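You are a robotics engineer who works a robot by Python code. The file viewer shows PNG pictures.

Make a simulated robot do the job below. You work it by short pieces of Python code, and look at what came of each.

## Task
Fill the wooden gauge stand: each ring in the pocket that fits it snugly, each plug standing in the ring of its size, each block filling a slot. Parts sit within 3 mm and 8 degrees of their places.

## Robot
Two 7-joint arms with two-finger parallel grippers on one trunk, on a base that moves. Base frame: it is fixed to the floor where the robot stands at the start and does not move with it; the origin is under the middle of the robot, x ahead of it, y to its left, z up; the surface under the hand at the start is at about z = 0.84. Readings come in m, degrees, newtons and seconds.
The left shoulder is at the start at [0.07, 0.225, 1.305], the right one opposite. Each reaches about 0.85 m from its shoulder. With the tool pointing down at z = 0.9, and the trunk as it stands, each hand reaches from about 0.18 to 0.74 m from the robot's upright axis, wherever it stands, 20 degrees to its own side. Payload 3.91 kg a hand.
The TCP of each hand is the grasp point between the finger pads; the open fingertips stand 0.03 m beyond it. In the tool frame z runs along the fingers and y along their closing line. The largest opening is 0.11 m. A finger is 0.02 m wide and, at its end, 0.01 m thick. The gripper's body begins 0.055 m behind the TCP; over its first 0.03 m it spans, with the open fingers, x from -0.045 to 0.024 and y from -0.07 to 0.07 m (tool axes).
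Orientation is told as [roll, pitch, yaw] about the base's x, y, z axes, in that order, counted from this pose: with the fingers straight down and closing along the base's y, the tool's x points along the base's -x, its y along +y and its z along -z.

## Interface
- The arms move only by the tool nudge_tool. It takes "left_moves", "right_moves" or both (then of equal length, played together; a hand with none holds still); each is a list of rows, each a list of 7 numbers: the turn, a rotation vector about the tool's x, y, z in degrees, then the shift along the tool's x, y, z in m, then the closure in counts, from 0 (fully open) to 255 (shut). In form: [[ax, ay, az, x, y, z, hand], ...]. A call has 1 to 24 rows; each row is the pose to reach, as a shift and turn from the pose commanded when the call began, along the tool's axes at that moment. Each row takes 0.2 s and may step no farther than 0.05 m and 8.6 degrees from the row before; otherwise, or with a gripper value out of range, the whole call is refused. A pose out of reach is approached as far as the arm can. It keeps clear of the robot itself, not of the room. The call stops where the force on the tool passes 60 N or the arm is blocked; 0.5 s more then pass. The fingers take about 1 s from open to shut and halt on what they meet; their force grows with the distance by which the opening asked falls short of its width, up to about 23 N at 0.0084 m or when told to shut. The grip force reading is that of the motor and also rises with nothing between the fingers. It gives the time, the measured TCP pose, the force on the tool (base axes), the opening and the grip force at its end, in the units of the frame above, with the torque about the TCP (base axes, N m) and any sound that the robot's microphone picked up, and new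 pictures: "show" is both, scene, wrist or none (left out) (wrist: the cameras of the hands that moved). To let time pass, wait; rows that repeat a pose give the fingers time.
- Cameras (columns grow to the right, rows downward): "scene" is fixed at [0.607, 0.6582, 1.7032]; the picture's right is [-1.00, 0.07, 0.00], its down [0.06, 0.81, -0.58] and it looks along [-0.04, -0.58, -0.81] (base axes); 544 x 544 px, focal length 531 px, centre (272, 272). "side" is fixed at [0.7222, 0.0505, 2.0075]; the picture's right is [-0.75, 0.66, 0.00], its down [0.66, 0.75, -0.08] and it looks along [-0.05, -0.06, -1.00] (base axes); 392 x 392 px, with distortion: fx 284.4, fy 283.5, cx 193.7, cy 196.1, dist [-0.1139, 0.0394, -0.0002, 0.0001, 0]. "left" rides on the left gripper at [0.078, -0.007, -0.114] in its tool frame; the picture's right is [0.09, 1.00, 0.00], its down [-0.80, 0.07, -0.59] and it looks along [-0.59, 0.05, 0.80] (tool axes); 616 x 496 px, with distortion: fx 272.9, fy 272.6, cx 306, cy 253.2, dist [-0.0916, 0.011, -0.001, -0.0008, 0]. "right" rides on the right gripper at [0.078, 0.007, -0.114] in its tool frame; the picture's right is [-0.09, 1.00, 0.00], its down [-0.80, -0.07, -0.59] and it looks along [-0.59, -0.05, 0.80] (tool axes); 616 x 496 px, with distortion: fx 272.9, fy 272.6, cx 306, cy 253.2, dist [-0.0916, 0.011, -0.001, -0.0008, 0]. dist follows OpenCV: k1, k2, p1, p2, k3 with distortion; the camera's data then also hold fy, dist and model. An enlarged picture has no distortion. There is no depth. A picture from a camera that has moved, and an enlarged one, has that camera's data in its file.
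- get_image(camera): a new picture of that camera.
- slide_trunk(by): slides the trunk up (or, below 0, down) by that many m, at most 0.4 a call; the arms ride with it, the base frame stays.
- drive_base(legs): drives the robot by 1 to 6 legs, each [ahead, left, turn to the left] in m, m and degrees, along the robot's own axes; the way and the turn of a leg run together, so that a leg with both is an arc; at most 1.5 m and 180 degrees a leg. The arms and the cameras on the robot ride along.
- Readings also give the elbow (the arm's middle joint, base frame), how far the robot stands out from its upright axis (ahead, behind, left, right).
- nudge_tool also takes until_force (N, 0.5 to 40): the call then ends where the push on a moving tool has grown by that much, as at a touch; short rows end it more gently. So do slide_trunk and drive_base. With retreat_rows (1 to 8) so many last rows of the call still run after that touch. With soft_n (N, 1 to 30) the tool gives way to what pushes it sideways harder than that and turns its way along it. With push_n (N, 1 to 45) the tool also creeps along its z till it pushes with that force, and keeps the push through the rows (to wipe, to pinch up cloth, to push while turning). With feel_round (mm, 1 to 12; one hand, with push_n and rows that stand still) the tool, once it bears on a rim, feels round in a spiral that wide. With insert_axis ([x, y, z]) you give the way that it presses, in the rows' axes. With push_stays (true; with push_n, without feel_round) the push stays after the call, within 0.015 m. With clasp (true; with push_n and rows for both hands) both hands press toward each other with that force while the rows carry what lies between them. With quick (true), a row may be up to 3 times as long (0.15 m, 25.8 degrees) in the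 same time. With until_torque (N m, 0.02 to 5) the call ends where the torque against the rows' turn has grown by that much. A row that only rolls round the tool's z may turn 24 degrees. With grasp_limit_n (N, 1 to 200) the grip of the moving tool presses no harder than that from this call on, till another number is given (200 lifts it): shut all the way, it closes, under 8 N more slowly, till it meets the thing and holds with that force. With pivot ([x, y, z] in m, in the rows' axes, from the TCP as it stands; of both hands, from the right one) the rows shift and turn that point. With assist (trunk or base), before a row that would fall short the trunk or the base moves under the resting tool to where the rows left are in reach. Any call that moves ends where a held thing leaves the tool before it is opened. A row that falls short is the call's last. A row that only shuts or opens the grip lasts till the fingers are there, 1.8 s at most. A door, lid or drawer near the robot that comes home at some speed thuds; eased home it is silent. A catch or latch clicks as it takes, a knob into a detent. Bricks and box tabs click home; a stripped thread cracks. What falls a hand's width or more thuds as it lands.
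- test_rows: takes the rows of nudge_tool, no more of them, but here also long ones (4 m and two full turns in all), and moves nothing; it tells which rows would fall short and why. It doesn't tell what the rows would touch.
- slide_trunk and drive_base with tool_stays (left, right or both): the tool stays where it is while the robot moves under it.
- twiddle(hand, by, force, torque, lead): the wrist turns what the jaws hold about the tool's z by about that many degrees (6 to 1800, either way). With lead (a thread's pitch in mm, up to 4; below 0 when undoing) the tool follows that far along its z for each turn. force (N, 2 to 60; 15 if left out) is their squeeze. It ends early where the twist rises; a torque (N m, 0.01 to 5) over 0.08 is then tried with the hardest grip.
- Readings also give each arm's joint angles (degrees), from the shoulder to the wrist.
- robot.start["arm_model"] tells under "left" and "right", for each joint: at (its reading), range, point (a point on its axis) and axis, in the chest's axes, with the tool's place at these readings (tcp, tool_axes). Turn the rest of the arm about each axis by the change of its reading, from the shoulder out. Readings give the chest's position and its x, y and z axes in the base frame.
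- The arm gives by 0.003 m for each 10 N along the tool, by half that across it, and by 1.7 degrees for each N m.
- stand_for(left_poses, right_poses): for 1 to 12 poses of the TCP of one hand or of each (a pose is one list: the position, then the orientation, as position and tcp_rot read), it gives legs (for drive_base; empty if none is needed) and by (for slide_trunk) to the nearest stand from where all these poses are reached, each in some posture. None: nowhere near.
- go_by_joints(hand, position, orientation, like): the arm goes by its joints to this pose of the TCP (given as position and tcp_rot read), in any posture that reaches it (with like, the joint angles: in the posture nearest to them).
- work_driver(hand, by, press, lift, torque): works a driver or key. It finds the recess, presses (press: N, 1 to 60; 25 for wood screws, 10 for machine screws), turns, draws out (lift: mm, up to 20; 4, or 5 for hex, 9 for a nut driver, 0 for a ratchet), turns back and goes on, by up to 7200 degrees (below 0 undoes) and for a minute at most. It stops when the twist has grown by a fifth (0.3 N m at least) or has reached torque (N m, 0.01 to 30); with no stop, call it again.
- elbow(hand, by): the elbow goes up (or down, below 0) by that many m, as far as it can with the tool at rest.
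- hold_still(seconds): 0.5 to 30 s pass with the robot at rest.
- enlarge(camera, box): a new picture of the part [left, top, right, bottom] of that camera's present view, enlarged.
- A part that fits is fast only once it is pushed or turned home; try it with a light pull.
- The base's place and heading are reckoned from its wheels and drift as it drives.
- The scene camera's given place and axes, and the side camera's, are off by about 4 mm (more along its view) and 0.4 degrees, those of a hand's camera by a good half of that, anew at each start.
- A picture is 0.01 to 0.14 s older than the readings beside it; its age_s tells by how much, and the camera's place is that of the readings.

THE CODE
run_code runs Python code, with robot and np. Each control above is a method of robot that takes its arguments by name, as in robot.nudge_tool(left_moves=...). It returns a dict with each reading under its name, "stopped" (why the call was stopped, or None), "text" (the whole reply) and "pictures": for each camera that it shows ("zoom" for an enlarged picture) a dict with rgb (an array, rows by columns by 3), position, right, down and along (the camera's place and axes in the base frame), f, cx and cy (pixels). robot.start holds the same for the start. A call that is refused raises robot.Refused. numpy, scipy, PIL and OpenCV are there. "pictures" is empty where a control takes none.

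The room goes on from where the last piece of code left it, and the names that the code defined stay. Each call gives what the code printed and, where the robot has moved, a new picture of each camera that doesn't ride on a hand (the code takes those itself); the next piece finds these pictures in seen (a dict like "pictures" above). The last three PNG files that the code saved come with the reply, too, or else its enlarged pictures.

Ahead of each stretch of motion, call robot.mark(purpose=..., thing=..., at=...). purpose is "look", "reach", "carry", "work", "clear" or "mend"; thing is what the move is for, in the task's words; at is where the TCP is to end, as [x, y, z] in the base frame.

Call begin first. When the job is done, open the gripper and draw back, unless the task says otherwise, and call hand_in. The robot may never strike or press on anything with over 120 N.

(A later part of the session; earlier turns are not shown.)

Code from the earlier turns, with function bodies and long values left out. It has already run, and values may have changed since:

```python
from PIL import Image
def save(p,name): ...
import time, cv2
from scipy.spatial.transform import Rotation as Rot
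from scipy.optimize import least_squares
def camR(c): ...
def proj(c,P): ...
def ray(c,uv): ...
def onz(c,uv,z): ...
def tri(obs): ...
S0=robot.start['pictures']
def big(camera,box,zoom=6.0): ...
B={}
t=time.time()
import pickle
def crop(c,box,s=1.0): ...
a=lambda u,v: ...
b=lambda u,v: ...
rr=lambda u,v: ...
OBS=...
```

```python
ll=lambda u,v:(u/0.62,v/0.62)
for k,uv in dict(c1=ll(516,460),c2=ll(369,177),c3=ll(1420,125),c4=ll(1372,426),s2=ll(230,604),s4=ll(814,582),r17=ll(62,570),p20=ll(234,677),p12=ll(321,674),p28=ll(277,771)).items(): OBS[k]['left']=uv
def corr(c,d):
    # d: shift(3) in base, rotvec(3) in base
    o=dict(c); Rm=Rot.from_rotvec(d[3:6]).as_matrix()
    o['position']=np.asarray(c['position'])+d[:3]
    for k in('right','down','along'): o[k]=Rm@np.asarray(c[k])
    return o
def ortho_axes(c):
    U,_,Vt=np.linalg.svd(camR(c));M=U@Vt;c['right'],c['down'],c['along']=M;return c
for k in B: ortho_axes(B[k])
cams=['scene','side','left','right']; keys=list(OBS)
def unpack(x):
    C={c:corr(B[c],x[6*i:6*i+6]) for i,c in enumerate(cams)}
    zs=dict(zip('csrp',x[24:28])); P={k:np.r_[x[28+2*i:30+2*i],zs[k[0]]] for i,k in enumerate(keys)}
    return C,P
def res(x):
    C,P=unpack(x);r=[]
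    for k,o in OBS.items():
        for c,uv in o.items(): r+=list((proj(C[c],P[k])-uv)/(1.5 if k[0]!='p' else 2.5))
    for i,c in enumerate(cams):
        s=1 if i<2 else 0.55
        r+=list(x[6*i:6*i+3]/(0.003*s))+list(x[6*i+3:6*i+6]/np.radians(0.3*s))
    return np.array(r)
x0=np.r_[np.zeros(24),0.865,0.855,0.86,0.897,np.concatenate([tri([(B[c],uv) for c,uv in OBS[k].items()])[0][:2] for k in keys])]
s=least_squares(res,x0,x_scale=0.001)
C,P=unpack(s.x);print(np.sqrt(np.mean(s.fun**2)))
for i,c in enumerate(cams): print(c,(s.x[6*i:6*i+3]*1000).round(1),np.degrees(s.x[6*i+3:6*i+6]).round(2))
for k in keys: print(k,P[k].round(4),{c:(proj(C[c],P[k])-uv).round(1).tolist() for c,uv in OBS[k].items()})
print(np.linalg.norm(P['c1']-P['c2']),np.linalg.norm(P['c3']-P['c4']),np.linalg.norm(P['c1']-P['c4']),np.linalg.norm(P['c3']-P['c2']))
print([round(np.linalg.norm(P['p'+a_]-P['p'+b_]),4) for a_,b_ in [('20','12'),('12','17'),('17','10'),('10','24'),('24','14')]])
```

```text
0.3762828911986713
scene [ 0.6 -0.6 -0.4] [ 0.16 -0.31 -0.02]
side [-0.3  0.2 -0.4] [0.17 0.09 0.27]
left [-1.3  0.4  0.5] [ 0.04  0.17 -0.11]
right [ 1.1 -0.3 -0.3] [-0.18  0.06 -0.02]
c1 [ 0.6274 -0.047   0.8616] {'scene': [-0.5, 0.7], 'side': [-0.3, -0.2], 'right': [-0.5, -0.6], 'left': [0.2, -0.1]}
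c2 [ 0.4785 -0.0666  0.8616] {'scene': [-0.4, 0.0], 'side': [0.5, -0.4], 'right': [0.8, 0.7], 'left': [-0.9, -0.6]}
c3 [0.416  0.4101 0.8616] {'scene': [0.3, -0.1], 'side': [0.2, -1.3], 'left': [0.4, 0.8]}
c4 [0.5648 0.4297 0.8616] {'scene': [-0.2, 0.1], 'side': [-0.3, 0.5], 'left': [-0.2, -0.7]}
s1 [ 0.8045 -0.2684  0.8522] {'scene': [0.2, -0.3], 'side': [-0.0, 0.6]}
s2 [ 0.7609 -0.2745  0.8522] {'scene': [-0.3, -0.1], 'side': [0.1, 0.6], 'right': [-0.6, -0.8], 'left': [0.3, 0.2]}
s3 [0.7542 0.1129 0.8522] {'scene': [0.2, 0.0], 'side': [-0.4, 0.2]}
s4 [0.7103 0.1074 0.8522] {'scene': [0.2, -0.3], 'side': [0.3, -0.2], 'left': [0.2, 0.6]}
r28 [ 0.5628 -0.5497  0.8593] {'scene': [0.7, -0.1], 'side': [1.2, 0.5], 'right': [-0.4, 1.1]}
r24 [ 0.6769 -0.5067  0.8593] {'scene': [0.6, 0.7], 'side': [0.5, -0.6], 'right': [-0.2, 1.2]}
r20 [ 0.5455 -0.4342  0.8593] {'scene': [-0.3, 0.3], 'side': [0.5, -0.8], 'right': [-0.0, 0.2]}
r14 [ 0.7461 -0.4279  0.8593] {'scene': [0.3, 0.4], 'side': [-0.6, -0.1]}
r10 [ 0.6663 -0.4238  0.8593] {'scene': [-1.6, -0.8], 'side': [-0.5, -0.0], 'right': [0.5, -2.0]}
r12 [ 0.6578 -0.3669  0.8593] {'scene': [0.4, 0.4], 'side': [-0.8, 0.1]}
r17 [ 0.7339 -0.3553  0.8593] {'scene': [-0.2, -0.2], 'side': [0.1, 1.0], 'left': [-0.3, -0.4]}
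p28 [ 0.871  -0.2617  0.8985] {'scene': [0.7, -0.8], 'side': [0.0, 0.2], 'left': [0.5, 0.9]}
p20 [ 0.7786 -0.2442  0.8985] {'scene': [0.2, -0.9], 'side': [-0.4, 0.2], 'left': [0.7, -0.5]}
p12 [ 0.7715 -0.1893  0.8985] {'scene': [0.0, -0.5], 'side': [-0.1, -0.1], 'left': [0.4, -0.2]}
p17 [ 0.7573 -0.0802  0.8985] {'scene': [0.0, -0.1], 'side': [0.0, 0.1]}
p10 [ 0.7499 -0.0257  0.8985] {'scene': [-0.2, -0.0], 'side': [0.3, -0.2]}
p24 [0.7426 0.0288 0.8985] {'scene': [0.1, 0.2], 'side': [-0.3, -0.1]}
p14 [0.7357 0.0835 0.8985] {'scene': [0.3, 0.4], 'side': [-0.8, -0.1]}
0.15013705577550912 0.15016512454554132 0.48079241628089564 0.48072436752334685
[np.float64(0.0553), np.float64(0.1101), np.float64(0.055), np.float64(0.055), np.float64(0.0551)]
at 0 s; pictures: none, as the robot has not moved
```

```python
from scipy.ndimage import map_coordinates, gaussian_filter1d
def gray(c):
    if '_g' not in c or c['_g'].shape!=c['rgb'].shape[:2]: c['_g']=cv2.GaussianBlur(np.asarray(c['rgb']).astype(np.float32).mean(2),(0,0),0.7)
    return c['_g']
def samp(c,uv,img=None):
    g=gray(c) if img is None else img
    return map_coordinates(g,[uv[...,1]-0.5,uv[...,0]-0.5],order=1,mode='nearest')
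def edges3(c,P,N,w,pol=0,n=61,img=None):
    # search from P along 3D direction N in +-w ; pol=+1: brighter toward +N
    t=np.linspace(-w,w,n);Q=P[:,None,:]+N[:,None,:]*t[None,:,None]
    uv=proj(c,Q);v=samp(c,uv,img)
    px=np.linalg.norm(uv[:,-1]-uv[:,0],axis=1)/(n-1)
    g=gaussian_filter1d(v,max(0.7,0.8/np.median(px)),axis=1,order=1)/px[:,None]
    g=np.abs(g) if pol==0 else g*pol
    i=np.clip(g[:,1:-1].argmax(1)+1,1,n-2);k=np.arange(len(P))
    a_,b_,c_=g[k,i-1],g[k,i],g[k,i+1];dd=np.clip(0.5*(a_-c_)/np.minimum(a_-2*b_+c_,-1e-9),-1,1)
    tt=t[i]+dd*(t[1]-t[0]);H,W=c['rgb'].shape[:2]
    Q=P+N*tt[:,None];uv=proj(c,Q)
    ok=(i>1)&(i<n-2)&(uv[:,0]>2)&(uv[:,0]<W-2)&(uv[:,1]>2)&(uv[:,1]<H-2)
    return Q,b_*ok
def circfit(Q,wt,c0,r0,fixr=False,sc=0.00012):
    def f(x): return (np.linalg.norm(Q[:,:2]-x[:2],axis=1)-(r0 if fixr else x[2]))*wt
    s=least_squares(f,np.r_[c0[:2],r0],loss='cauchy',f_scale=sc,x_scale=0.001)
    e=np.linalg.norm(Q[:,:2]-s.x[:2],axis=1)-(r0 if fixr else s.x[2])
    return s.x,e
def fit_circle(c,ctr,r,z,ws=(0.003,0.0012,0.0006),pol=0,ang=None,fixr=False,img=None,mask=None):
    th=np.linspace(0,2*np.pi,120,endpoint=False) if ang is None else ang
    N=np.c_[np.cos(th),np.sin(th),0*th];ctr=np.array(ctr[:2],float)
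    for w in ws:
        Q,g=edges3(c,np.r_[ctr,z]+N*r,N,w,pol,img=img)
        ok=g>0.5
        if mask is not None: ok&=mask(proj(c,Q))
        x,e=circfit(Q[ok],np.ones(ok.sum()),ctr,r,fixr,sc=max(w/8,0.0001));ctr=x[:2];r=r if fixr else x[2]
    inl=np.abs(e)<0.00025
    return dict(c=ctr,r=r,inl=inl.sum()/len(th),rms=np.sqrt(np.mean(e[inl]**2)) if inl.any() else 1,Q=Q[ok][inl])
def ortho(c,ctr,u,su,sv,z,res=0.0002):
    u=np.r_[u[:2],0]/np.linalg.norm(u[:2]);v=np.cross(u,[0,0,1.])
    a_=np.arange(-su/2,su/2,res);b_=np.arange(-sv/2,sv/2,res)
    Pp=np.r_[ctr[:2],z]+a_[None,:,None]*u+b_[:,None,None]*v
    uv=proj(c,Pp).astype(np.float32)-0.5
    return cv2.remap(np.asarray(c['rgb']).astype(np.uint8),uv[...,0],uv[...,1],cv2.INTER_LINEAR)
ZS=P['c1'][2];ZR=P['r28'][2]
pk_side=[(846,752,36),(917,814,26),(993,881,44),(1073,950,29),(1150,1018,40),(1222,1081,23),(1290,1140,33)]
POCK=[]
for u,v,r_ in pk_side:
    p=onz(C['side'],(u,v),ZS);r0=np.linalg.norm(onz(C['side'],(u+r_,v),ZS)-p);out=[]
    for cn in cams:
        f=fit_circle(C[cn],p,r0,ZS,pol=1,ws=(0.002,0.001,0.0006))
        print(cn,(f['c']*1000).round(1),round(f['r']*2000,2),round(f['inl'],2),round(f['rms']*1000,3),end=' | ')
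        if f['inl']>0.8: out.append(np.r_[f['c'],f['r']])
    POCK.append(np.mean(out,0));print()
POCK=np.array(POCK);print((POCK*[1000,1000,2000]).round(1))
ims=[]
for k in ['28','24','20','17','14','12','10']:
    ims.append(np.vstack([ortho(C[cn],P['r'+k],np.array([0,1.]),0.076,0.076,ZR,0.0004) for cn in ['side','scene','right']]))
Image.fromarray(np.clip(np.hstack(ims).astype(float)*1.8,0,255).astype(np.uint8)).save('a.png')
```

```text
scene [574.9  -7.7] 49.29 1.0 0.031 | side [574.9  -7.7] 49.45 1.0 0.003 | left [574.8  -7.6] 49.34 1.0 0.042 | right [575.2  -7.2] 49.44 1.0 0.07 | 
scene [566.6  54.9] 35.28 1.0 0.03 | side [566.7  55. ] 35.5 1.0 0.003 | left [566.6  55.1] 35.37 1.0 0.028 | right [566.8  55.5] 35.46 1.0 0.052 | 
scene [557.6 122.5] 59.24 1.0 0.052 | side [557.7 122.7] 59.41 1.0 0.004 | left [557.7 122.8] 59.32 0.81 0.053 | right [557.7 123.3] 59.45 1.0 0.084 | 
scene [548.5 192. ] 39.34 1.0 0.038 | side [548.5 192.4] 39.43 1.0 0.003 | left [548.7 192.4] 39.34 1.0 0.033 | right [548.4 193. ] 39.47 1.0 0.071 | 
scene [539.6 259.1] 54.33 1.0 0.052 | side [539.7 259.5] 54.35 1.0 0.003 | left [539.9 259.5] 54.35 1.0 0.044 | right [539.4 260.2] 54.41 1.0 0.104 | 
scene [531.3 322.2] 31.4 1.0 0.036 | side [531.5 322.4] 31.34 1.0 0.003 | left [531.6 322.7] 31.36 1.0 0.03 | right [531.6 321.8] 30.66 0.0 1000 | 
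scene [523.6 380.4] 44.38 1.0 0.051 | side [523.8 380.5] 44.36 1.0 0.003 | left [523.9 380.9] 44.32 1.0 0.041 | right [523.7 380.2] 43.88 0.0 1000 | 
[[575.   -7.6  49.4]
 [566.7  55.2  35.4]
 [557.7 122.8  59.4]
 [548.5 192.5  39.4]
 [539.7 259.6  54.4]
 [531.5 322.4  31.4]
 [523.8 380.6  44.4]]
at 0 s; pictures: a.png
```

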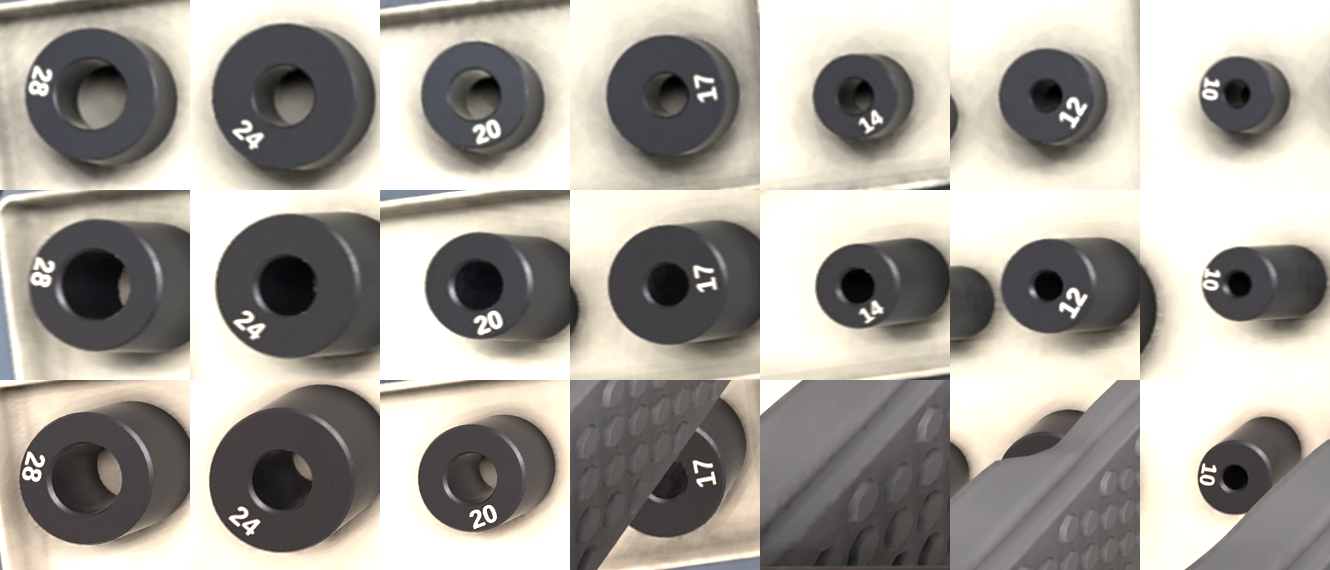

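```python
def edges3(c,P,N,w,pol=0,n=None,img=None):
    uv0=proj(c,P);sc=np.linalg.norm(proj(c,P+N*1e-4)-uv0,axis=1)/1e-4   # px per m
    s=np.median(sc);dt=0.25/s;m=int(np.ceil(w/dt));pad=14
    t=np.arange(-m-pad,m+pad+1)*dt
    v=samp(c,proj(c,P[:,None,:]+N[:,None,:]*t[None,:,None]),img)
    g=gaussian_filter1d(v,3.0,axis=1,order=1,mode='nearest')/(dt*sc[:,None])
    g=np.abs(g) if pol==0 else g*pol
    i=g[:,pad:-pad].argmax(1)+pad;k=np.arange(len(P))
    a_,b_,c_=g[k,i-1],g[k,i],g[k,i+1];dd=np.clip(0.5*(a_-c_)/np.minimum(a_-2*b_+c_,-1e-9),-1,1)
    Q=P+N*(t[i]+dd*dt)[:,None];uv=proj(c,Q);H,W=c['rgb'].shape[:2]
    ok=(b_>=a_)&(b_>=c_)&(uv[:,0]>2)&(uv[:,0]<W-2)&(uv[:,1]>2)&(uv[:,1]<H-2)
    return Q,b_*ok
POCK=[]
for u,v,r_ in pk_side:
    p=onz(C['side'],(u,v),ZS);r0=np.linalg.norm(onz(C['side'],(u+r_,v),ZS)-p);out=[]
    for cn in cams:
        try: f=fit_circle(C[cn],p,r0,ZS,pol=1,ws=(0.002,0.001,0.0006))
        except Exception as e: continue
        print(cn,(f['c']*1000).round(1),round(f['r']*2000,2),round(f['inl'],2),round(f['rms']*1000,3),end=' | ')
        if f['inl']>0.7: out.append(np.r_[f['c'],f['r']])
    POCK.append(np.mean(out,0));print()
POCK=np.array(POCK)
ROD={'28':53,'24':58,'20':43,'17':48,'14':34,'12':38,'10':30}
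def away(c,ctr,half=85):
    d=np.asarray(ctr[:2])-np.asarray(c['position'][:2]);a0=np.arctan2(d[1],d[0]);return a0+np.radians(np.linspace(-half,half,90))
RING={}
for k in ROD:
    o=[]
    for cn in ['side','scene','right']:
        if cn=='right' and k not in('28','24','20'): continue
        f=fit_circle(C[cn],P['r'+k],ROD[k]/2000,ZR,pol=1,ang=away(C[cn],P['r'+k]),ws=(0.002,0.001))
        print(k,cn,(f['c']*1000).round(1),round(f['r']*2000,2),round(f['inl'],2),end=' | ')
    print()
ims=[ortho(C[cn],(P['c1']+P['c3'])/2,P['c3']-P['c2'],0.52,0.19,ZS,0.00036) for cn in ['left','scene']]
Image.fromarray(np.vstack(ims)).save('a.png')
```

```text
scene [574.9  -7.7] 49.29 1.0 0.063 | side [574.9  -7.7] 49.45 0.99 0.092 | left [574.8  -7.6] 49.33 1.0 0.06 | right [575.2  -7.2] 49.44 1.0 0.074 | 
scene [566.6  54.9] 35.28 1.0 0.05 | side [566.7  55. ] 35.49 1.0 0.089 | left [566.6  55.1] 35.37 1.0 0.04 | right [566.8  55.5] 35.46 1.0 0.053 | 
scene [557.6 122.5] 59.23 1.0 0.082 | side [557.7 122.7] 59.41 0.99 0.096 | left [557.7 122.8] 59.32 0.77 0.067 | right [557.7 123.3] 59.45 1.0 0.086 | 
scene [548.5 192. ] 39.33 1.0 0.054 | side [548.6 192.4] 39.44 1.0 0.071 | left [548.6 192.4] 39.34 1.0 0.046 | right [548.4 193. ] 39.47 1.0 0.071 | 
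scene [539.6 259.1] 54.33 1.0 0.063 | side [539.7 259.5] 54.35 1.0 0.074 | left [539.9 259.5] 54.34 1.0 0.06 | right [539.4 260.2] 54.41 1.0 0.106 | 
scene [531.3 322.2] 31.4 1.0 0.041 | side [531.5 322.4] 31.35 1.0 0.044 | left [531.6 322.7] 31.35 1.0 0.04 | right [531.6 321.8] 30.66 0.0 1000 | 
scene [523.6 380.4] 44.38 1.0 0.054 | side [523.8 380.5] 44.36 1.0 0.058 | left [523.9 380.9] 44.32 1.0 0.058 | right [523.7 380.2] 43.88 0.0 1000 | 
28 side [ 562.4 -551.3] 52.99 0.82 | 28 scene [ 562.6 -550.2] 51.96 0.79 | 28 right [ 563.8 -552.8] 53.45 0.43 | 
24 side [ 677.2 -506.9] 58.23 0.87 | 24 scene [ 677.2 -506.1] 57.2 1.0 | 24 right [ 678.9 -508.4] 57.72 0.97 | 
20 side [ 545.4 -434.3] 43.27 0.94 | 20 scene [ 545.5 -433.2] 42.37 1.0 | 20 right [ 546.5 -435.5] 43.18 1.0 | 
17 side [ 733.8 -354.8] 48.22 0.84 | 17 scene [ 733.7 -354.3] 47.53 1.0 | 
14 side [ 746.5 -427.9] 34.22 0.87 | 14 scene [ 746.4 -427.2] 33.5 1.0 | 
12 side [ 658.1 -366.4] 38.16 0.92 | 12 scene [ 658.1 -365.8] 37.41 1.0 | 
10 side [ 665.6 -423.4] 29.82 0.78 | 10 scene [ 665.7 -422.2] 29.44 0.79 |
at 0 s; pictures: a.png
```

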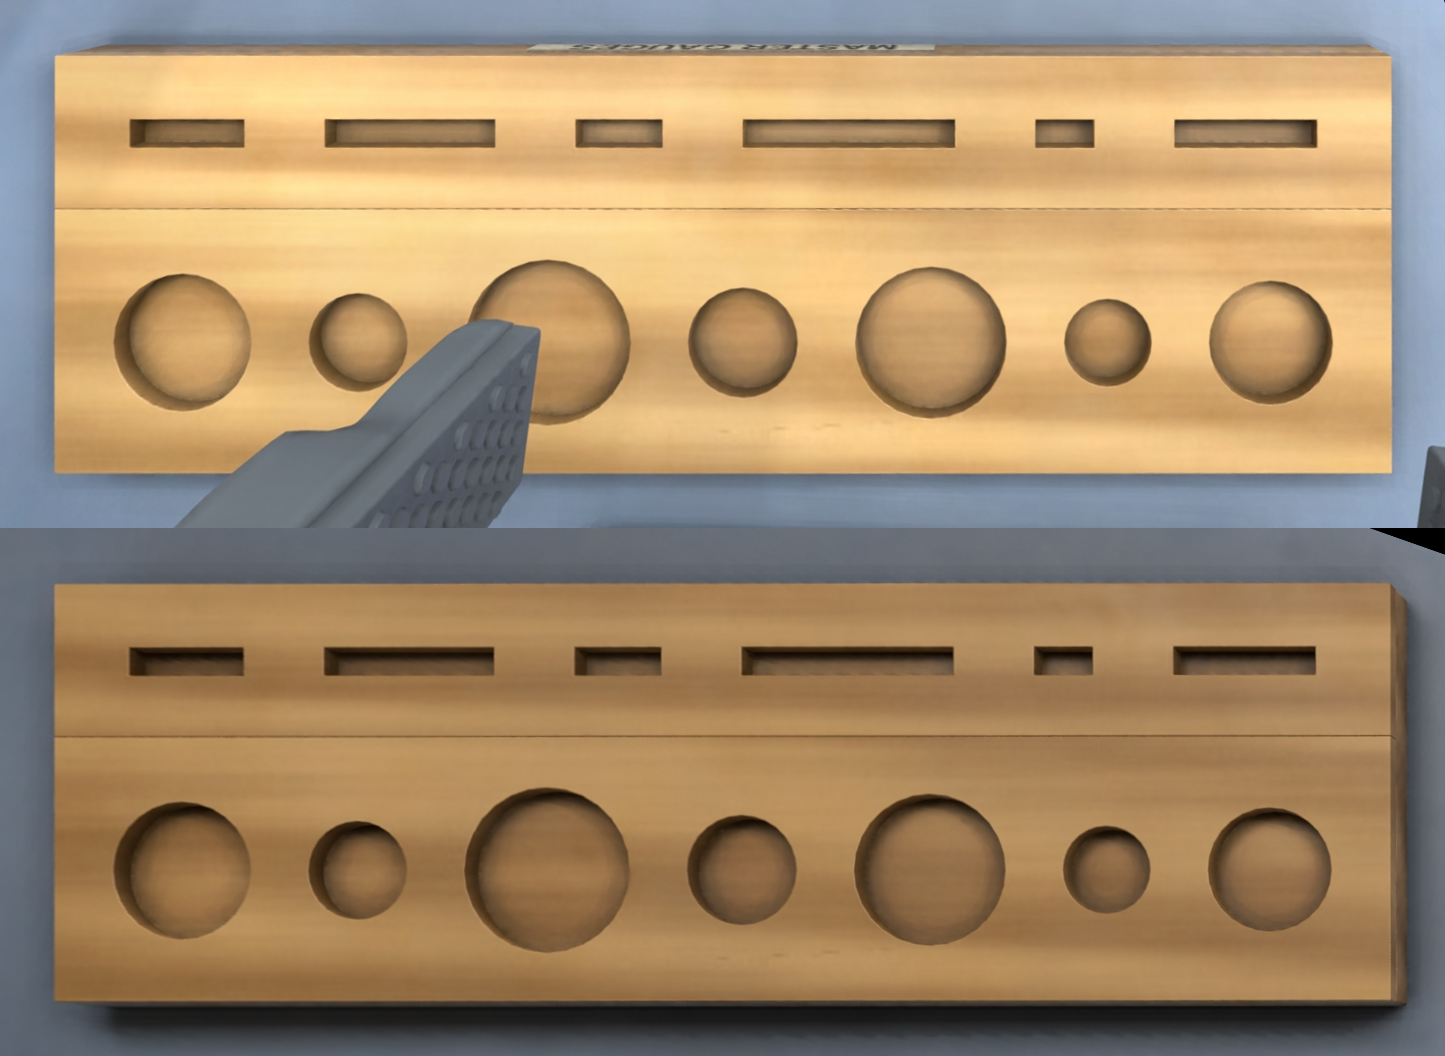

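```python
BT={'30':[(392,511),(405,495),(471,515),(459,532)],'75':[(226,602),(250,600),(246,790),(222,793)],'60':[(64,720),(82,706),(183,816),(164,831)],
'50':[(452,665),(473,672),(399,789),(378,782)],'40':[(570,691),(589,680),(654,759),(635,771)],'20':[(56,1014),(74,993),(117,1020),(99,1041)]}
def rect(cx,cy,th,L,W,z):
    u=np.array([np.cos(th),np.sin(th),0]);v=np.array([-np.sin(th),np.cos(th),0]);c=np.array([cx,cy,z])
    return np.array([c+sa*u*L/2+sb*v*W/2 for sa,sb in[(-1,-1),(-1,1),(1,1),(1,-1)]])
def draw(c,curves,col=(255,0,0),im=None):
    im=np.ascontiguousarray(c['rgb']).copy() if im is None else im
    for cu in curves:
        uv=proj(c,cu)-0.5
        cv2.polylines(im,[np.round(uv*16).astype(np.int32)],True,col,1,cv2.LINE_AA,4)
    return im
def around(c,Pc,rad,out=400):
    uv=proj(c,Pc);d=np.linalg.norm(np.asarray(Pc)-c['position']);h=rad/d*c['f']
    return crop(c,[uv[0]-h,uv[1]-h,uv[0]+h,uv[1]+h],out/(2*h))
def zfoot(c,xy,uv):
    d=ray(c,uv);p=np.asarray(c['position']);t=np.dot(np.asarray(xy[:2])-p[:2],d[:2])/np.dot(d[:2],d[:2]);Q=p+t*d
    return Q[2],np.linalg.norm(Q[:2]-xy[:2])
ZB=0.873
BLK={}
for k,pts in BT.items():
    Q=np.array([onz(C['scene'],b(*uv),ZB) for uv in pts]);d=(Q[2]+Q[3]-Q[0]-Q[1])/2
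    BLK[k]=np.r_[Q.mean(0)[:2],np.arctan2(d[1],d[0])]
    print(k,Q.mean(0).round(4),round(np.degrees(BLK[k][2]),1),np.linalg.norm(d).round(4),np.linalg.norm((Q[1]+Q[2]-Q[0]-Q[3])/2).round(4))
for k,i,uv in[('30',3,(474,584)),('75',3,(240,831)),('60',3,(184,870)),('50',2,(412,829)),('40',3,(641,814)),('20',3,(124,1078))]:
    print(k,zfoot(C['scene'],onz(C['scene'],b(*BT[k][i]),ZB),b(*uv)))
print('table',zfoot(C['scene'],P['c4'],b(945,1229)),zfoot(C['scene'],P['c3'],b(1378,1134)),zfoot(C['left'],P['c2'],ll(405,165)),zfoot(C['left'],P['c3'],ll(1405,117)))
rs=[rect(*BLK[k],int(k)/1000,0.009,ZB) for k in BLK]
c=around(C['side'],[0.76,0.3,0.87],0.15,900);Image.fromarray(draw(c,rs)).save('a.png')
c=around(C['scene'],[0.871,-0.2617,0.87],0.045,500);c2=around(C['left'],[0.871,-0.2617,0.87],0.045,500);c3=around(C['scene'],[0.742,0.04,0.87],0.06,500)
def circ(c,r,z,n=72):
    th=np.linspace(0,2*np.pi,n,endpoint=False);return np.c_[c[0]+r*np.cos(th),c[1]+r*np.sin(th),z+0*th]
cs=[circ(P['p28'],0.0065,0.8985),circ(P['p28'],0.014,0.862),circ(P['p28'],0.014,0.841),circ(P['p24'],0.0065,0.8985),circ(P['p24'],0.012,0.862),circ(P['p14'],0.0065,0.8985),circ(P['p14'],0.007,0.862)]
def hcat(ims):
    h=max(i.shape[0] for i in ims);return np.hstack([np.pad(i,((0,h-i.shape[0]),(0,4),(0,0))) for i in ims])
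def vcat(ims):
    w=max(i.shape[1] for i in ims);return np.vstack([np.pad(i,((0,4),(0,w-i.shape[1]),(0,0))) for i in ims])
Image.fromarray(hcat([draw(x,cs) for x in(c,c2,c3)])).save('b.png')
```

```text
30 [0.7321 0.1646 0.873 ] 156.6 0.0273 0.0082
75 [0.8005 0.234  0.873 ] 92.6 0.0755 0.0085
60 [0.8386 0.2596 0.873 ] 130.9 0.0597 0.0078
50 [0.7323 0.2519 0.873 ] 59.8 0.0503 0.0082
40 [0.6665 0.2565 0.873 ] 124.5 0.0396 0.0079
20 [0.8424 0.3488 0.873 ] 145.8 0.0183 0.0085
30 (np.float64(0.8324179307270835), np.float64(0.0005339737123783774))
75 (np.float64(0.840335576016335), np.float64(0.0002519409621476311))
60 (np.float64(0.8390851232197981), np.float64(0.000498416185313865))
50 (np.float64(0.838737688370456), np.float64(0.0004357297380108947))
40 (np.float64(0.8362788058588511), np.float64(0.0005345988813462444))
20 (np.float64(0.8363898667195544), np.float64(0.0005013979085543278))
table (np.float64(0.8412984064708524), np.float64(0.0012078571995715692)) (np.float64(0.8398462509287302), np.float64(0.0001456801804177745)) (np.float64(0.8364657641239908), np.float64(0.00024996455215014183)) (np.float64(0.8388413960404031), np.float64(0.0002410223460775458))
at 0 s; pictures: a.png, b.png
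```

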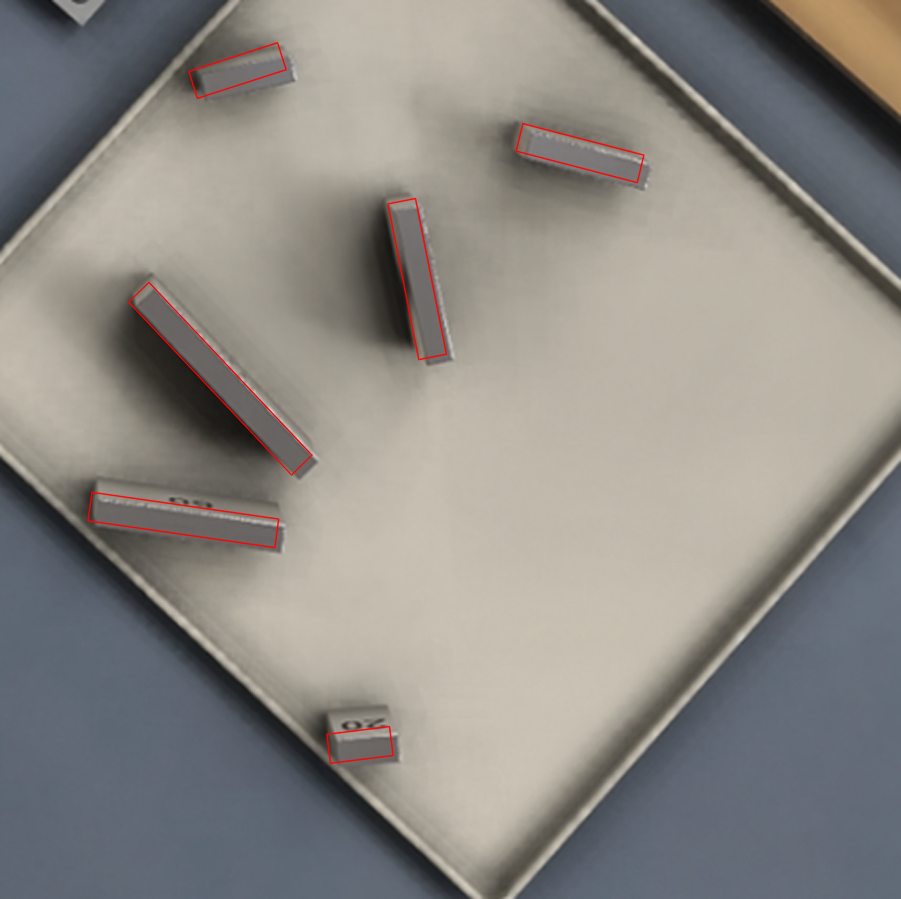

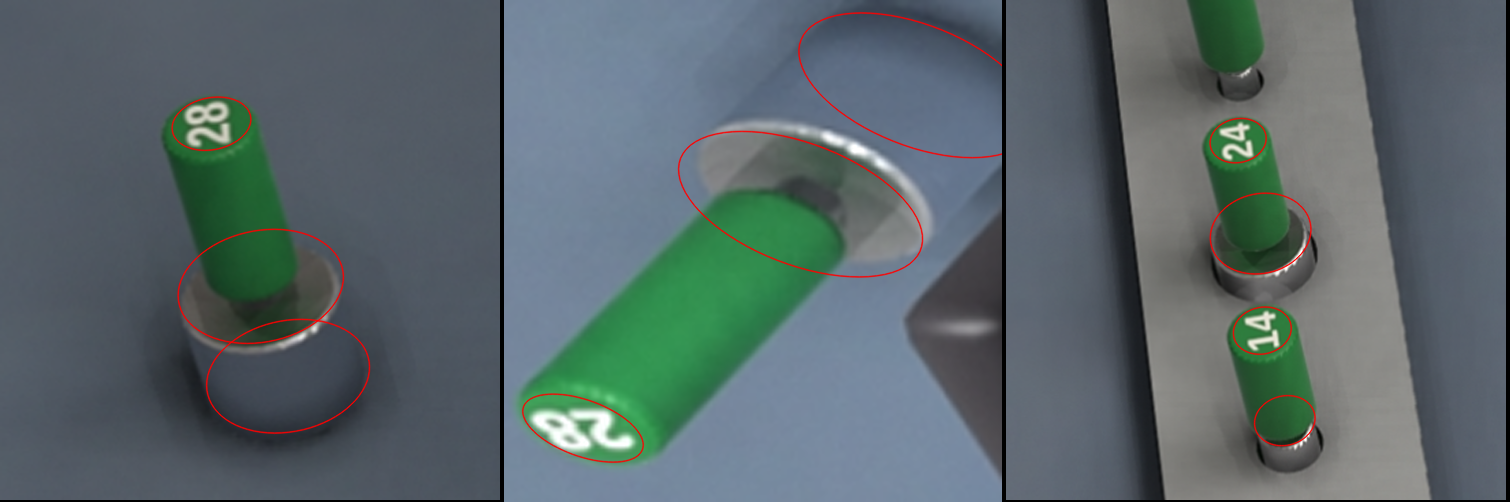

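```python
ZB=0.876
for k,pts in BT.items():
    Q=np.array([onz(C['scene'],b(*uv),ZB) for uv in pts]);d=(Q[2]+Q[3]-Q[0]-Q[1])/2
    BLK[k]=np.r_[Q.mean(0)[:2],np.arctan2(d[1],d[0])]
R0=np.array([[-1,0,0],[0,1,0],[0,0,-1.]])
def Rtool(rpy): return Rot.from_euler('xyz',rpy,degrees=True).as_matrix()@R0
def rpy_of(Rm): return Rot.from_matrix(Rm@R0.T).as_euler('xyz',degrees=True)
ST=robot.start
print(Rtool(ST['left_tcp_rot']).round(4))
PK={k:i for k,i in zip(['17','14','24','12','28','10','20'],range(7))}
rp=[[*P['r28'][:2],0.88,0,0,0],[*P['r14'][:2],0.88,0,0,0],[*P['r24'][:2],0.88,0,0,0],[*POCK[6][:2],0.9,0,0,45],[*POCK[6][:2],0.94,0,0,45],[*POCK[0][:2],0.9,0,0,0],[*P['p28'][:2],0.9,0,0,0],[*P['p28'][:2],0.96,0,0,0]]
lp=[[*BLK['20'][:2],0.89,0,0,-34],[*BLK['60'][:2],0.89,0,0,-49],[*BLK['60'][:2],0.95,0,0,-49],[0.5,-0.02,0.9,0,0,-82],[0.45,0.37,0.9,0,0,-82],[*P['p14'][:2],0.9,0,0,0]]
r=robot.stand_for(left_poses=lp,right_poses=rp);print(r)
r=robot.stand_for(right_poses=rp);print(r)
r=robot.stand_for(left_poses=lp);print(r)
def rows_to(hand,poses,grip=0,st=None):
    st=st or ST;p0=np.array(st[hand+'_position']);Rc=Rtool(st[hand+'_tcp_rot']);rows=[]
    for q in poses:
        rows.append([*np.degrees(Rot.from_matrix(Rc.T@Rtool(q[3:6])).as_rotvec()),*(Rc.T@(np.array(q[:3])-p0)),grip])
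    return [[float(v) for v in r_] for r_ in rows]
r=robot.test_rows(right_moves=rows_to('right',[rp[0],rp[5],rp[3],rp[1]]));print(r)
```

```text
[[-1.      0.0018 -0.0035]
 [ 0.0017  1.      0.0018]
 [ 0.0035  0.0017 -1.    ]]
{'stopped': None, 'text': 'legs: None\nby: None', 'legs': None, 'by': None, 'pictures': {}}
{'stopped': None, 'text': 'legs: [[0.3, 0.075, 0.0], [0.0, 0.0, 30.0]]\nby: 0.0', 'legs': [[0.3, 0.075, 0.0], [0.0, 0.0, 30.0]], 'by': 0.0, 'pictures': {}}
{'stopped': None, 'text': 'legs: [[0.3, 0.0, 0.0]]\nby: 0.0', 'legs': [[0.3, 0.0, 0.0]], 'by': 0.0, 'pictures': {}}
{'stopped': None, 'text': 'right hand would fall short: row 3, 4 (row 3: joint 2 at its end (1 is at the shoulder); short by 0.319 m and 37.0 degrees; no clear posture reaches the last pose from here; it does with the base 0.1 m ahead and 0.0 to the left and the trunk moved by -0.3; with assist the robot looks for a place from which the rows are in reach)', 'right hand would fall short': 'row 3, 4 (row 3: joint 2 at its end (1 is at the shoulder); short by 0.319 m and 37.0 degrees; no clear posture reaches the last pose from here; it does with the base 0.1 m ahead and 0.0 to the left and the trunk moved by -0.3; with assist the robot looks for a place from which the rows are in reach)', 'pictures': {}}
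at 0 s; pictures: scene, side
```

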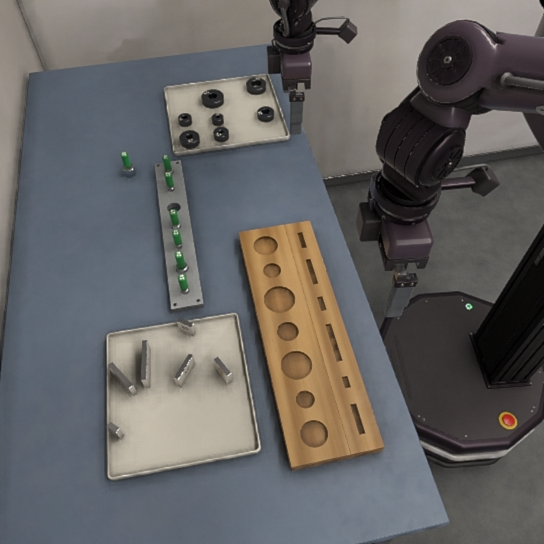

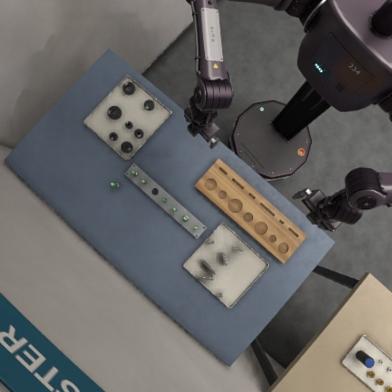

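```python
AM=robot.start['arm_model']
ARM={}
for h in AM:
    m=AM[h];ax=np.array(m['axis'],float);ax/=np.linalg.norm(ax,axis=1,keepdims=True)
    U,_,Vt=np.linalg.svd(np.array(m['tool_axes'],float).T)
    ARM[h]=dict(q0=np.radians(m['at']),lim=np.radians(m['range']),pt=np.array(m['point'],float),ax=ax,tcp=np.array(m['tcp'],float),R=U@Vt,
      K=[np.array([[0,-a_[2],a_[1]],[a_[2],0,-a_[0]],[-a_[1],a_[0],0]]) for a_ in ax])
I3=np.eye(3)
def fk(h,q):
    m=ARM[h];Rm=I3;t=np.zeros(3);ax=np.zeros((7,3));pt=np.zeros((7,3))
    for i in range(7):
        ax[i]=Rm@m['ax'][i];pt[i]=Rm@m['pt'][i]+t
        d=q[i]-m['q0'][i];K=m['K'][i];Ri=I3+np.sin(d)*K+(1-np.cos(d))*K@K
        t=t+Rm@(m['pt'][i]-Ri@m['pt'][i]);Rm=Rm@Ri
    p=Rm@m['tcp']+t
    J=np.vstack([np.cross(ax,p-pt).T,ax.T])
    return p,Rm@m['R'],J,pt
def rv(M):
    return cv2.Rodrigues(M)[0].ravel()
def ik(h,p,Rm,q,it=60,null=0.15):
    lim=ARM[h]['lim'];mid=lim.mean(1);half=(lim[:,1]-lim[:,0])/2;q=q.copy()
    for k in range(it):
        pp,RR,J,pt=fk(h,q);e=np.r_[p-pp,rv(Rm@RR.T)*0.25];J=J*np.array([1,1,1,.25,.25,.25])[:,None]
        u=(q-mid)/half
        Wm=np.ones(7)
        for _ in range(2):
            Jw=J*Wm;Jp=Jw.T@np.linalg.inv(Jw@Jw.T+1e-4*np.eye(6))
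            dq=Jp@e
            if k<it-8: dq=dq+(np.diag(Wm)-Jp@Jw)@(-null*u**5)
            bad=((q+dq>lim[:,1])&(q>=lim[:,1]-1e-6))|((q+dq<lim[:,0])&(q<=lim[:,0]+1e-6))
            if not bad.any(): break
            Wm[bad]=0
        n=np.abs(dq).max()
        if n>0.3: dq*=0.3/n
        q=np.clip(q+dq,lim[:,0],lim[:,1])
    pp,RR,J,pt=fk(h,q);e=np.r_[p-pp,rv(Rm@RR.T)*0.25]
    return q,np.linalg.norm(e),np.degrees(np.minimum(q-lim[:,0],lim[:,1]-q)).min(),pt
def tochest(base,pos,yaw):
    bx,by,bh,cz=base;Rz=Rot.from_euler('z',bh,degrees=True).as_matrix()
    return Rz.T@(np.array(pos)-[bx,by,cz])-[0.0056,0,0],Rz.T@Rtool([0,0,yaw])
for h in ARM:
    pt=ARM[h]['pt'];print(h,np.linalg.norm(np.diff(pt,axis=0),axis=1).round(3),np.linalg.norm(pt[3]-pt[1]),np.linalg.norm(pt[5]-pt[3]))
T={'r28':[*P['r28'][:2],.881],'r24':[*P['r24'][:2],.881],'r14':[*P['r14'][:2],.881],'p28':[*P['p28'][:2],.9],'p28h':[*P['p28'][:2],.96],'k6':[*POCK[6][:2],.893],'k6h':[*POCK[6][:2],.99],'k5':[*POCK[5][:2],.893],'k0':[*POCK[0][:2],.893]}
t=time.time()
for base in [(0.25,0.05,20,1.2),(0.25,0.0,20,1.15),(0.25,0.1,10,1.15),(0.22,0.1,15,1.1)]:
    print(base)
    for k,p in T.items():
        o=[]
        for yaw in (-60,-30,0,30,60,90):
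            q,e,mg,pt=ik('right',*tochest(base,p,yaw),ARM['right']['q0']);o.append('%3d/%2d'%(e*1000,mg))
        print('  ',k,o,np.degrees(q).round())
print(time.time()-t)
```

```text
left [0.07  0.09  0.211 0.286 0.075 0.055] 0.3005594949423491 0.32147729313281215
right [0.07  0.09  0.211 0.286 0.075 0.055] 0.3006601237277734 0.3032112959637223
(0.25, 0.05, 20, 1.2)
   r28 ['537/ 0', '483/ 0', '461/ 0', '  0/19', '  0/19', '  0/19'] [ 51. 127. -95.  94. -51.  20.  -7.]
   r24 ['418/ 0', '413/ 0', '320/ 0', '323/ 0', '  0/24', '  0/22'] [ 47. 112. -79.  87. -61.  16.   0.]
   r14 ['  0/ 8', '  0/10', '  0/11', '  0/11', '  0/11', '  0/10'] [ 58. 100. -75.  86. -74.   6.   8.]
   p28 ['  3/ 0', '  0/ 2', '  0/ 3', '  0/ 3', '  0/ 4', '  0/ 4'] [  98.   69. -109.   74.  -80.    6.   25.]
   p28h [' 12/ 0', '  0/ 0', '  0/ 0', '  0/ 0', '  0/ 0', '  0/ 0'] [ 117.   68. -124.   76.  -84.   12.   26.]
   k6 [' 19/ 0', '874/ 0', '182/ 0', ' 16/ 0', ' 16/ 0', ' 16/ 0'] [ 85. -23. -93.  64. -84.  -4. 106.]
   k6h ['403/ 0', '322/ 0', '232/ 0', ' 14/ 0', ' 14/ 0', ' 14/ 0'] [104. -23. -93.  68. -84.  15. 112.]
   k5 ['  7/ 0', '  7/ 0', ' 87/ 0', '  2/ 0', '  0/ 5', '  0/ 4'] [ 100.  -18. -108.   81.  -71.   13.  120.]
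   k0 [' 16/ 0', '103/ 0', ' 52/ 0', '  0/ 3', '  0/ 3', '  0/ 3'] [ 103.   48. -115.  141.  -73.   -6.  109.]
(0.25, 0.0, 20, 1.15)
   r28 ['483/ 0', '423/ 0', '397/ 0', '397/ 0', '397/ 0', '397/ 0'] [ 170.   47. -147.  144.  -84.   41.   86.]
   r24 ['  0/14', '  0/21', '  0/23', '  0/24', '  0/25', '  0/25'] [ 33. 121. -65. 101. -59.  21.  12.]
   r14 ['  0/ 3', '  0/11', '  0/13', '  0/14', '  0/15', '  0/14'] [ 22. 109. -41.  99. -69.  15.  21.]
   p28 [' 33/ 0', '  0/ 0', '  0/ 0', '  0/ 0', '  0/ 0', '  0/ 0'] [ 111.   64. -118.   80.  -83.   10.   34.]
   p28h [' 39/ 0', '  0/ 0', '  0/ 0', '  0/ 0', '  0/ 0', '  0/ 0'] [ 129.   60. -134.   81.  -84.   20.   35.]
   k6 ['309/ 0', '130/ 0', ' 81/ 0', ' 49/ 0', ' 49/ 0', ' 49/ 0'] [ 89. -23. -88.  63. -84.  -2. 105.]
   k6h ['373/ 0', '177/ 0', '101/ 0', ' 52/ 0', ' 49/ 0', ' 62/ 0'] [ 124.  -23. -107.   71.  -66.   41.  118.]
   k5 ['801/ 0', '297/ 0', '172/ 0', '  8/ 0', '  8/ 0', '  8/ 0'] [ 96. -23. -95.  66. -84.   8. 110.]
   k0 [' 61/ 0', '144/ 0', ' 84/ 0', ' 11/ 0', '  0/ 5', '  0/ 5'] [ 115.   37. -113.  138.  -70.    8.  119.]
(0.25, 0.1, 10, 1.15)
   r28 ['  0/19', '  0/23', '  0/25', '  0/25', '  0/25', '  0/25'] [ 32. 119. -69.  85. -59.  27. -11.]
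   r24 ['  0/10', '  0/15', '  0/16', '  0/17', '  0/15', '  0/14'] [  4. 107. -30.  75. -69.  22.  -6.]
   r14 ['  0/ 0', '  0/ 0', '  0/ 0', '  0/ 0', '  0/ 0', '  0/ 0'] [ 126.   82. -133.   72.  -84.    7.   -1.]
   p28 ['  0/ 0', '  0/ 1', '  0/ 2', '  0/ 2', '  0/ 3', '  0/ 3'] [ 107.   52. -120.   62.  -81.   17.   18.]
   p28h ['  0/ 0', '  0/ 0', '  0/ 0', '  0/ 0', '  0/ 0', '  0/ 0'] [ 118.   49. -129.   62.  -84.   24.   18.]
   k6 ['797/ 0', '289/ 0', '152/ 0', ' 22/ 0', ' 22/ 0', ' 22/ 0'] [ 93. -23. -92.  76. -84.   4. 109.]
   k6h ['380/ 0', '273/ 0', ' 94/ 0', ' 24/ 0', ' 27/ 0', ' 27/ 0'] [118. -23. -94.  77. -80.  30. 112.]
   k5 [' 41/ 0', '239/ 0', ' 90/ 0', '  3/ 0', '  0/ 3', '  0/ 3'] [ 111.  -20. -105.   89.  -68.   21.  120.]
   k0 [' 54/ 0', '108/ 0', ' 40/ 0', '  0/ 2', '  0/ 2', '  0/ 2'] [ 115.   48. -115.  141.  -74.    6.  101.]
(0.22, 0.1, 15, 1.1)
   r28 ['  0/19', '  0/22', '  0/21', '  0/21', '  0/21', '357/ 0'] [ 170.   78. -147.   29.  -84.   22.  -39.]
   r24 [' 60/ 0', '146/ 0', '146/ 0', '146/ 0', '146/ 0', ' 60/ 0'] [ 136.   82. -147.   46.  -84.   13.  -24.]
   r14 [' 28/ 0', ' 28/ 0', '139/ 0', '139/ 0', ' 28/ 0', '139/ 0'] [ 153.   77. -147.   66.  -84.   16.   -3.]
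   p28 ['  0/ 0', '  0/ 0', '  0/ 0', '  0/ 0', '  0/ 0', '  0/ 0'] [ 116.   52. -130.   55.  -84.   24.   14.]
   p28h ['  0/ 0', '  0/ 0', '  0/ 0', '  0/ 0', '  0/ 0', '  0/ 0'] [ 128.   45. -146.   54.  -84.   37.   13.]
   k6 ['337/ 0', '271/ 0', '135/ 0', '  0/ 0', '  0/ 0', '  0/ 0'] [ 117.  -23. -105.   75.  -71.   30.  115.]
   k6h ['282/ 0', '262/ 0', '152/ 0', '  0/ 0', '  0/ 0', '  0/ 0'] [ 136.  -22. -107.   75.  -66.   49.  117.]
   k5 ['343/ 0', '215/ 0', ' 93/ 0', '  3/ 0', '  0/11', '  0/11'] [ 120.  -12. -106.   92.  -66.   28.  120.]
   k0 ['179/ 0', '114/ 0', ' 37/ 0', '  0/ 2', '  0/ 2', '  0/ 2'] [ 127.   56. -115.  141.  -78.   17.   97.]
10.435885429382324
at 0 s; pictures: none, as the robot has not moved
```

```python
from scipy.optimize import minimize
def ik6(h,p,q):
    # tool down, free yaw; maximise the least margin of joints 1..6
    lim=ARM[h]['lim'][:6];cache={}
    def F(x):
        key=x.tobytes()
        if key not in cache: cache[key]=fk(h,np.r_[x[:6],0])
        return cache[key]
    def con(x):
        pp,RR,J,pt=F(x);return np.r_[pp-p,RR[:2,2]*0.25]
    def jac(x):
        pp,RR,J,pt=F(x);dz=np.cross(J[3:].T,RR[:,2]).T
        return np.c_[np.vstack([J[:3,:6],dz[:2,:6]*0.25]),np.zeros(5)]
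    wq=np.array([1,1,1,1,1,1.])
    A=np.vstack([np.c_[np.eye(6),-wq],np.c_[-np.eye(6),-wq]]);b_=np.r_[-lim[:,0],lim[:,1]]
    s=minimize(lambda x:-x[6],np.r_[q[:6],0],jac=lambda x:np.r_[np.zeros(6),-1],method='SLSQP',constraints=[dict(type='eq',fun=con,jac=jac),dict(type='ineq',fun=lambda x:A@x+b_,jac=lambda x:A)],options=dict(maxiter=40,ftol=1e-4))
    ok=np.abs(con(s.x)).max()<5e-4 and F(s.x)[1][2,2]<0
    return s.x[:6],(np.degrees(s.x[6]) if ok else -40)
xs=np.arange(0.1,0.81,0.05);ys=np.arange(-0.8,0.51,0.05);zs=np.array([-0.5,-0.42,-0.34,-0.26,-0.18])
MAP=np.zeros((len(zs),len(xs),len(ys)))
t=time.time()
seed=np.radians([75,50,-85,90,-55,0])
for iz,z in enumerate(zs):
    for ix,x in enumerate(xs):
        for iy,y in enumerate(ys):
            if np.linalg.norm([x-0.0646,y+0.225,z+0.19])>0.66: MAP[iz,ix,iy]=-40;continue
            MAP[iz,ix,iy]=ik6('right',np.array([x,y,z]),seed)[1]
    print('z',z,time.time()-t);print('     '+''.join('%4d'%round(y*100) for y in ys))
    for ix,x in enumerate(xs): print('%4d '%round(x*100)+''.join('%4d'%v if v>-39 else '   .' for v in MAP[iz,ix]))
```

```text
.   .   .   .   .   .   .
  60    .   .   .   .   .   .   . -13   4  17  24  26  26  22  10  -9 -33   .   .   .   .   .   .   .   .   .   .
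  65    .   .   .   .   .   .   .   .   .   .   .   .   .   .   .   .   .   .   .   .   .   .   .   .   .   .   .
  70    .   .   .   .   .   .   .   .   .   .   .   .   .   .   .   .   .   .   .   .   .   .   .   .   .   .   .
  75    .   .   .   .   .   .   .   .   .   .   .   .   .   .   .   .   .   .   .   .   .   .   .   .   .   .   .
  80    .   .   .   .   .   .   .   .   .   .   .   .   .   .   .   .   .   .   .   .   .   .   .   .   .   .   .
z -0.42 7.379545450210571
      -80 -75 -70 -65 -60 -55 -50 -45 -40 -35 -30 -25 -20 -15 -10  -5   0   5  10  15  20  25  30  35  40  45  50
  10  -10   .   .   .   .   .   .   .   .   .   .   .   .   .   .   .   .   .   .   .   2   .   .   .   .   .   .
  15   -7  48  42  37  34  32  26  19  12   1   .   .   2   .   8  13  14  11  10  10   .   2   .   .   .   .   .
  20    .  44  46  42  39  37  30  22  16  10   7   7   7   8  12  17  21   .   0   .   .   .   .   .   .   .   .
  25   15  30  42  45  43  42  34  27  21  16  13  12  12  14  17  22  24  18  12   5   .   .   .   .   .   .   .
  30    .  28  27  26  41  42  39  33  24  23  21  19  19  21  23  24  24  20  14   7   0   . -14   .   .   .   .
  35    .  13  27  26  25  24  24  24  24  24  24  24  24  24  24  24  25  21  15   7  -2   . -37   .   .   .   .
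  40    .   .  21  26  25  25  25  24  24  24  24  24  24  24  25  25  25  21  14   6  -5 -26   .   .   .   .   .
  45    .   .  -1  24  25  25  25  25  25  25  25  25  25  25  25  25  25  20  12   1 -17 -35   .   .   .   .   .
  50    .   .   .  -3  23  25  25  25  25  25  25  25  25  25  25  25  23  16   6 -15 -29   .   .   .   .   .   .
  55    .   .   .   . -10  14  24  24  24  25  25  25  25  24  24  24  18   6  -6 -32   .   .   .   .   .   .   .
  60    .   .   .   .   .   .  -4  16  23  23  23  23  23  23  22  15   4 -17   .   .   .   .   .   .   .   .   .
  65    .   .   .   .   .   .   .   . -15  -5   1   5   4  -1 -11 -24   .   .   .   .   .   .   .   .   .   .   .
  70    .   .   .   .   .   .   .   .   .   .   .   .   .   .   .   .   .   .   .   .   .   .   .   .   .   .   .
  75    .   .   .   .   .   .   .   .   .   .   .   .   .   .   .   .   .   .   .   .   .   .   .   .   .   .   .
  80    .   .   .   .   .   .   .   .   .   .   .   .   .   .   .   .   .   .   .   .   .   .   .   .   .   .   .
z -0.34 12.403701305389404
      -80 -75 -70 -65 -60 -55 -50 -45 -40 -35 -30 -25 -20 -15 -10  -5   0   5  10  15  20  25  30  35  40  45  50
  10    .   .   .   .   .   .   .   .   .   . -14 -17 -16   .   .   .   .  -3  -2  -2   .   .   .   .   .   .   .
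  15  -14  38  32  27  23  20  17   .   .   .   .   .   . -10  -5   0   0   .  -2  -2   0   .   .   .   .   .   .
  20    .  40  36  32  30  28  21  13   6   0  -4  -6  -6  -3   0   .   .   .   .   .   .   .   .   .   .   .   .
  25    0   9  38  36  34  33  26  18  12   7   3   1   1   3   7  12  19  18  12   4   .   .   .   .   .   .   .
  30    2  14   9  37  35  35  32  25  19   7  11   9   9  11  14  19  25  21  14   7  -1 -12 -30   .   .   .   .
  35   -6  15  14  11   8  34  34   8  10  13  15  17  18  19  22  24  26  22  15   7  -1 -14 -32   .   .   .   .
  40    .  -4  16  15  13  13  12  13  14  16  17  19  20  22  23  24  25  22  15   6  -3 -21 -33   .   .   .   .
  45    .   .   0  16  16  16  16  16  17  18  19  20  21  22  23  24  24  20  13   4 -11 -25   .   .   .   .   .
  50    .   .   .   1  17  17  17  18  18  19  20  20  21  22  23  23  23  18   9  -4 -18   .   .   .   .   .   .
  55    .   .   .   .  -4  16  18  18  19  19  20  21  21  22  22  22  20  12  -1 -12   .   .   .   .   .   .   .
  60    .   .   .   .   . -13   5  17  18  19  19  20  20  20  20  20  10   0 -18   .   .   .   .   .   .   .   .
  65    .   .   .   .   .   .   . -15  -4   8  16  16  16  16   7  -5 -19   .   .   .   .   .   .   .   .   .   .
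  70    .   .   .   .   .   .   .   .   .   . -26 -23 -24 -27   .   .   .   .   .   .   .   .   .   .   .   .   .
  75    .   .   .   .   .   .   .   .   .   .   .   .   .   .   .   .   .   .   .   .   .   .   .   .   .   .   .
  80    .   .   .   .   .   .   .   .   .   .   .   .   .   .   .   .   .   .   .   .   .   .   .   .   .   .   .
z -0.26 17.315249919891357
      -80 -75 -70 -65 -60 -55 -50 -45 -40 -35 -30 -25 -20 -15 -10  -5   0   5  10  15  20  25  30  35  40  45  50
  10   31  20  20   .   .   .   .   .   . -33 -27 -33 -33 -27 -19   .   .   .   .   .   .  -8   .   .   .   .   .
  15   36  29  24  19  -3   .   .   .   .   .   .   .   .   .   .   .   .   . -23 -22   .   . -16   .   .   .   .
  20    .  32  27  24  21  19  16   7   0  -7 -13 -17 -17   .   .   .   .   .   .   .   .   .   .   .   .   .   .
  25   -3  33  30  27  25  24  21  13   6   0  -4  -7  -7  -4   0   6  13  21  13   .   .   .   . -37   .   .   .
  30    .   1  31  29  28  26  26  20  13   8   2   2   2   4   8  13  20  23  15   7  -1 -12   .   .   .   .   .
  35  -12   2   1  -4  28  27  27  26  -3   2   7  12  12  14  17  21  27  23  16   8  -1 -13 -28 -38   .   .   .
  40    . -16   6   4   2   0   0   2   4   8  11  14  17  20  23  25  26  23  16   7  -3 -18 -29   .   .   .   .
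  45    .   .  -8   7   7   6   6   7   9  11  13  16  18  20  22  23  25  21  14   4  -8 -21 -29   .   .   .   .
  50    .   . -24  -4   9   9  10  10  12  13  15  16  18  20  21  22  23  18  10  -2 -15 -23   .   .   .   .   .
  55    .   .   . -20  -8   9  11  12  13  14  15  17  18  19  20  21  21  13   1 -10 -20   .   .   .   .   .   .
  60    .   .   .   . -27 -17   5  11  13  14  15  16  17  18  18  18  12   2  -9 -28   .   .   .   .   .   .   .
  65    .   .   .   .   .   . -26 -16  -4   9  12  13  13  13  11   0 -11 -23   .   .   .   .   .   .   .   .   .
  70    .   .   .   .   .   .   .   .   . -26 -22 -19 -19 -21 -25   .   .   .   .   .   .   .   .   .   .   .   .
  75    .   .   .   .   .   .   .   .   .   .   .   .   .   .   .   .   .   .   .   .   .   .   .   .   .   .   .
  80    .   .   .   .   .   .   .   .   .   .   .   .   .   .   .   .   .   .   .   .   .   .   .   .   .   .   .
z -0.18 23.298883199691772
      -80 -75 -70 -65 -60 -55 -50 -45 -40 -35 -30 -25 -20 -15 -10  -5   0   5  10  15  20  25  30  35  40  45  50
  10   25   .   8   . -10  -9 -25   .   .   .   .   .   .   .   .   .   .   .   .   . -26   .   .   .   .   .   .
  15    .   .   .   .   .   .   .   .   .   .   .   .   .   .   .   .   .   .   . -28   .   .   .   .   .   .   .
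  20   -4  24  20  17  14  12  10   5  -2 -10 -17 -21   .   .   .   .   .   .   .   .   .   .   .   .   .   .   .
  25    3 -17  22  19  17  16  15  11   4  -2 -16  -9  -9  -6  -1   4   .  19   .   . -22 -10 -20   .   .   .   .
  30    . -15 -19  21  20  19  18  18  12 -20  -3   0   0   2   6  12  18  26  18   9   0 -10   .   .   .   .   .
  35  -33   0  -7 -13 -22  20  20 -21 -11  -4   2   9  10  12  15  20  26  25  18   9   0 -12 -23 -34   .   .   .
  40    .   . -13  -4  -6  -7  -7  -5  -2   2   6  11  15  19  22  25  27  24  16   8  -3 -15 -26   .   .   .   .
  45    .   . -27  -1   0  -1   0   0   3   6   9  12  15  18  21  23  25  22  14   4  -8 -19 -27   .   .   .   .
  50    .   . -34 -22   0   2   3   4   6   8  10  13  15  18  20  21  22  18   9  -2 -13 -20   .   .   .   .   .
  55    .   .   . -34 -23   1   4   6   7   9  11  13  15  16  18  19  19  11   0  -8 -16   .   .   .   .   .   .
  60    .   .   .   .   . -27 -11   4   7   9  10  12  13  14  15  15  11   1  -8 -21   .   .   .   .   .   .   .
  65    .   .   .   .   .   . -32 -24 -15  -3   5   7   8   8   3  -5 -12 -20   .   .   .   .   .   .   .   .   .
  70    .   .   .   .   .   .   .   . -33 -29 -26 -23 -22 -22 -24 -29   .   .   .   .   .   .   .   .   .   .   .
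  75    .   .   .   .   .   .   .   .   .   .   .   .   .   .   .   .   .   .   .   .   .   .   .   .   .   .   .
  80    .   .   .   .   .   .   .   .   .   .   .   .   .   .   .   .   .   .   .   .   .   .   .   .   .   .   .
at 0 s; pictures: none, as the robot has not moved
```

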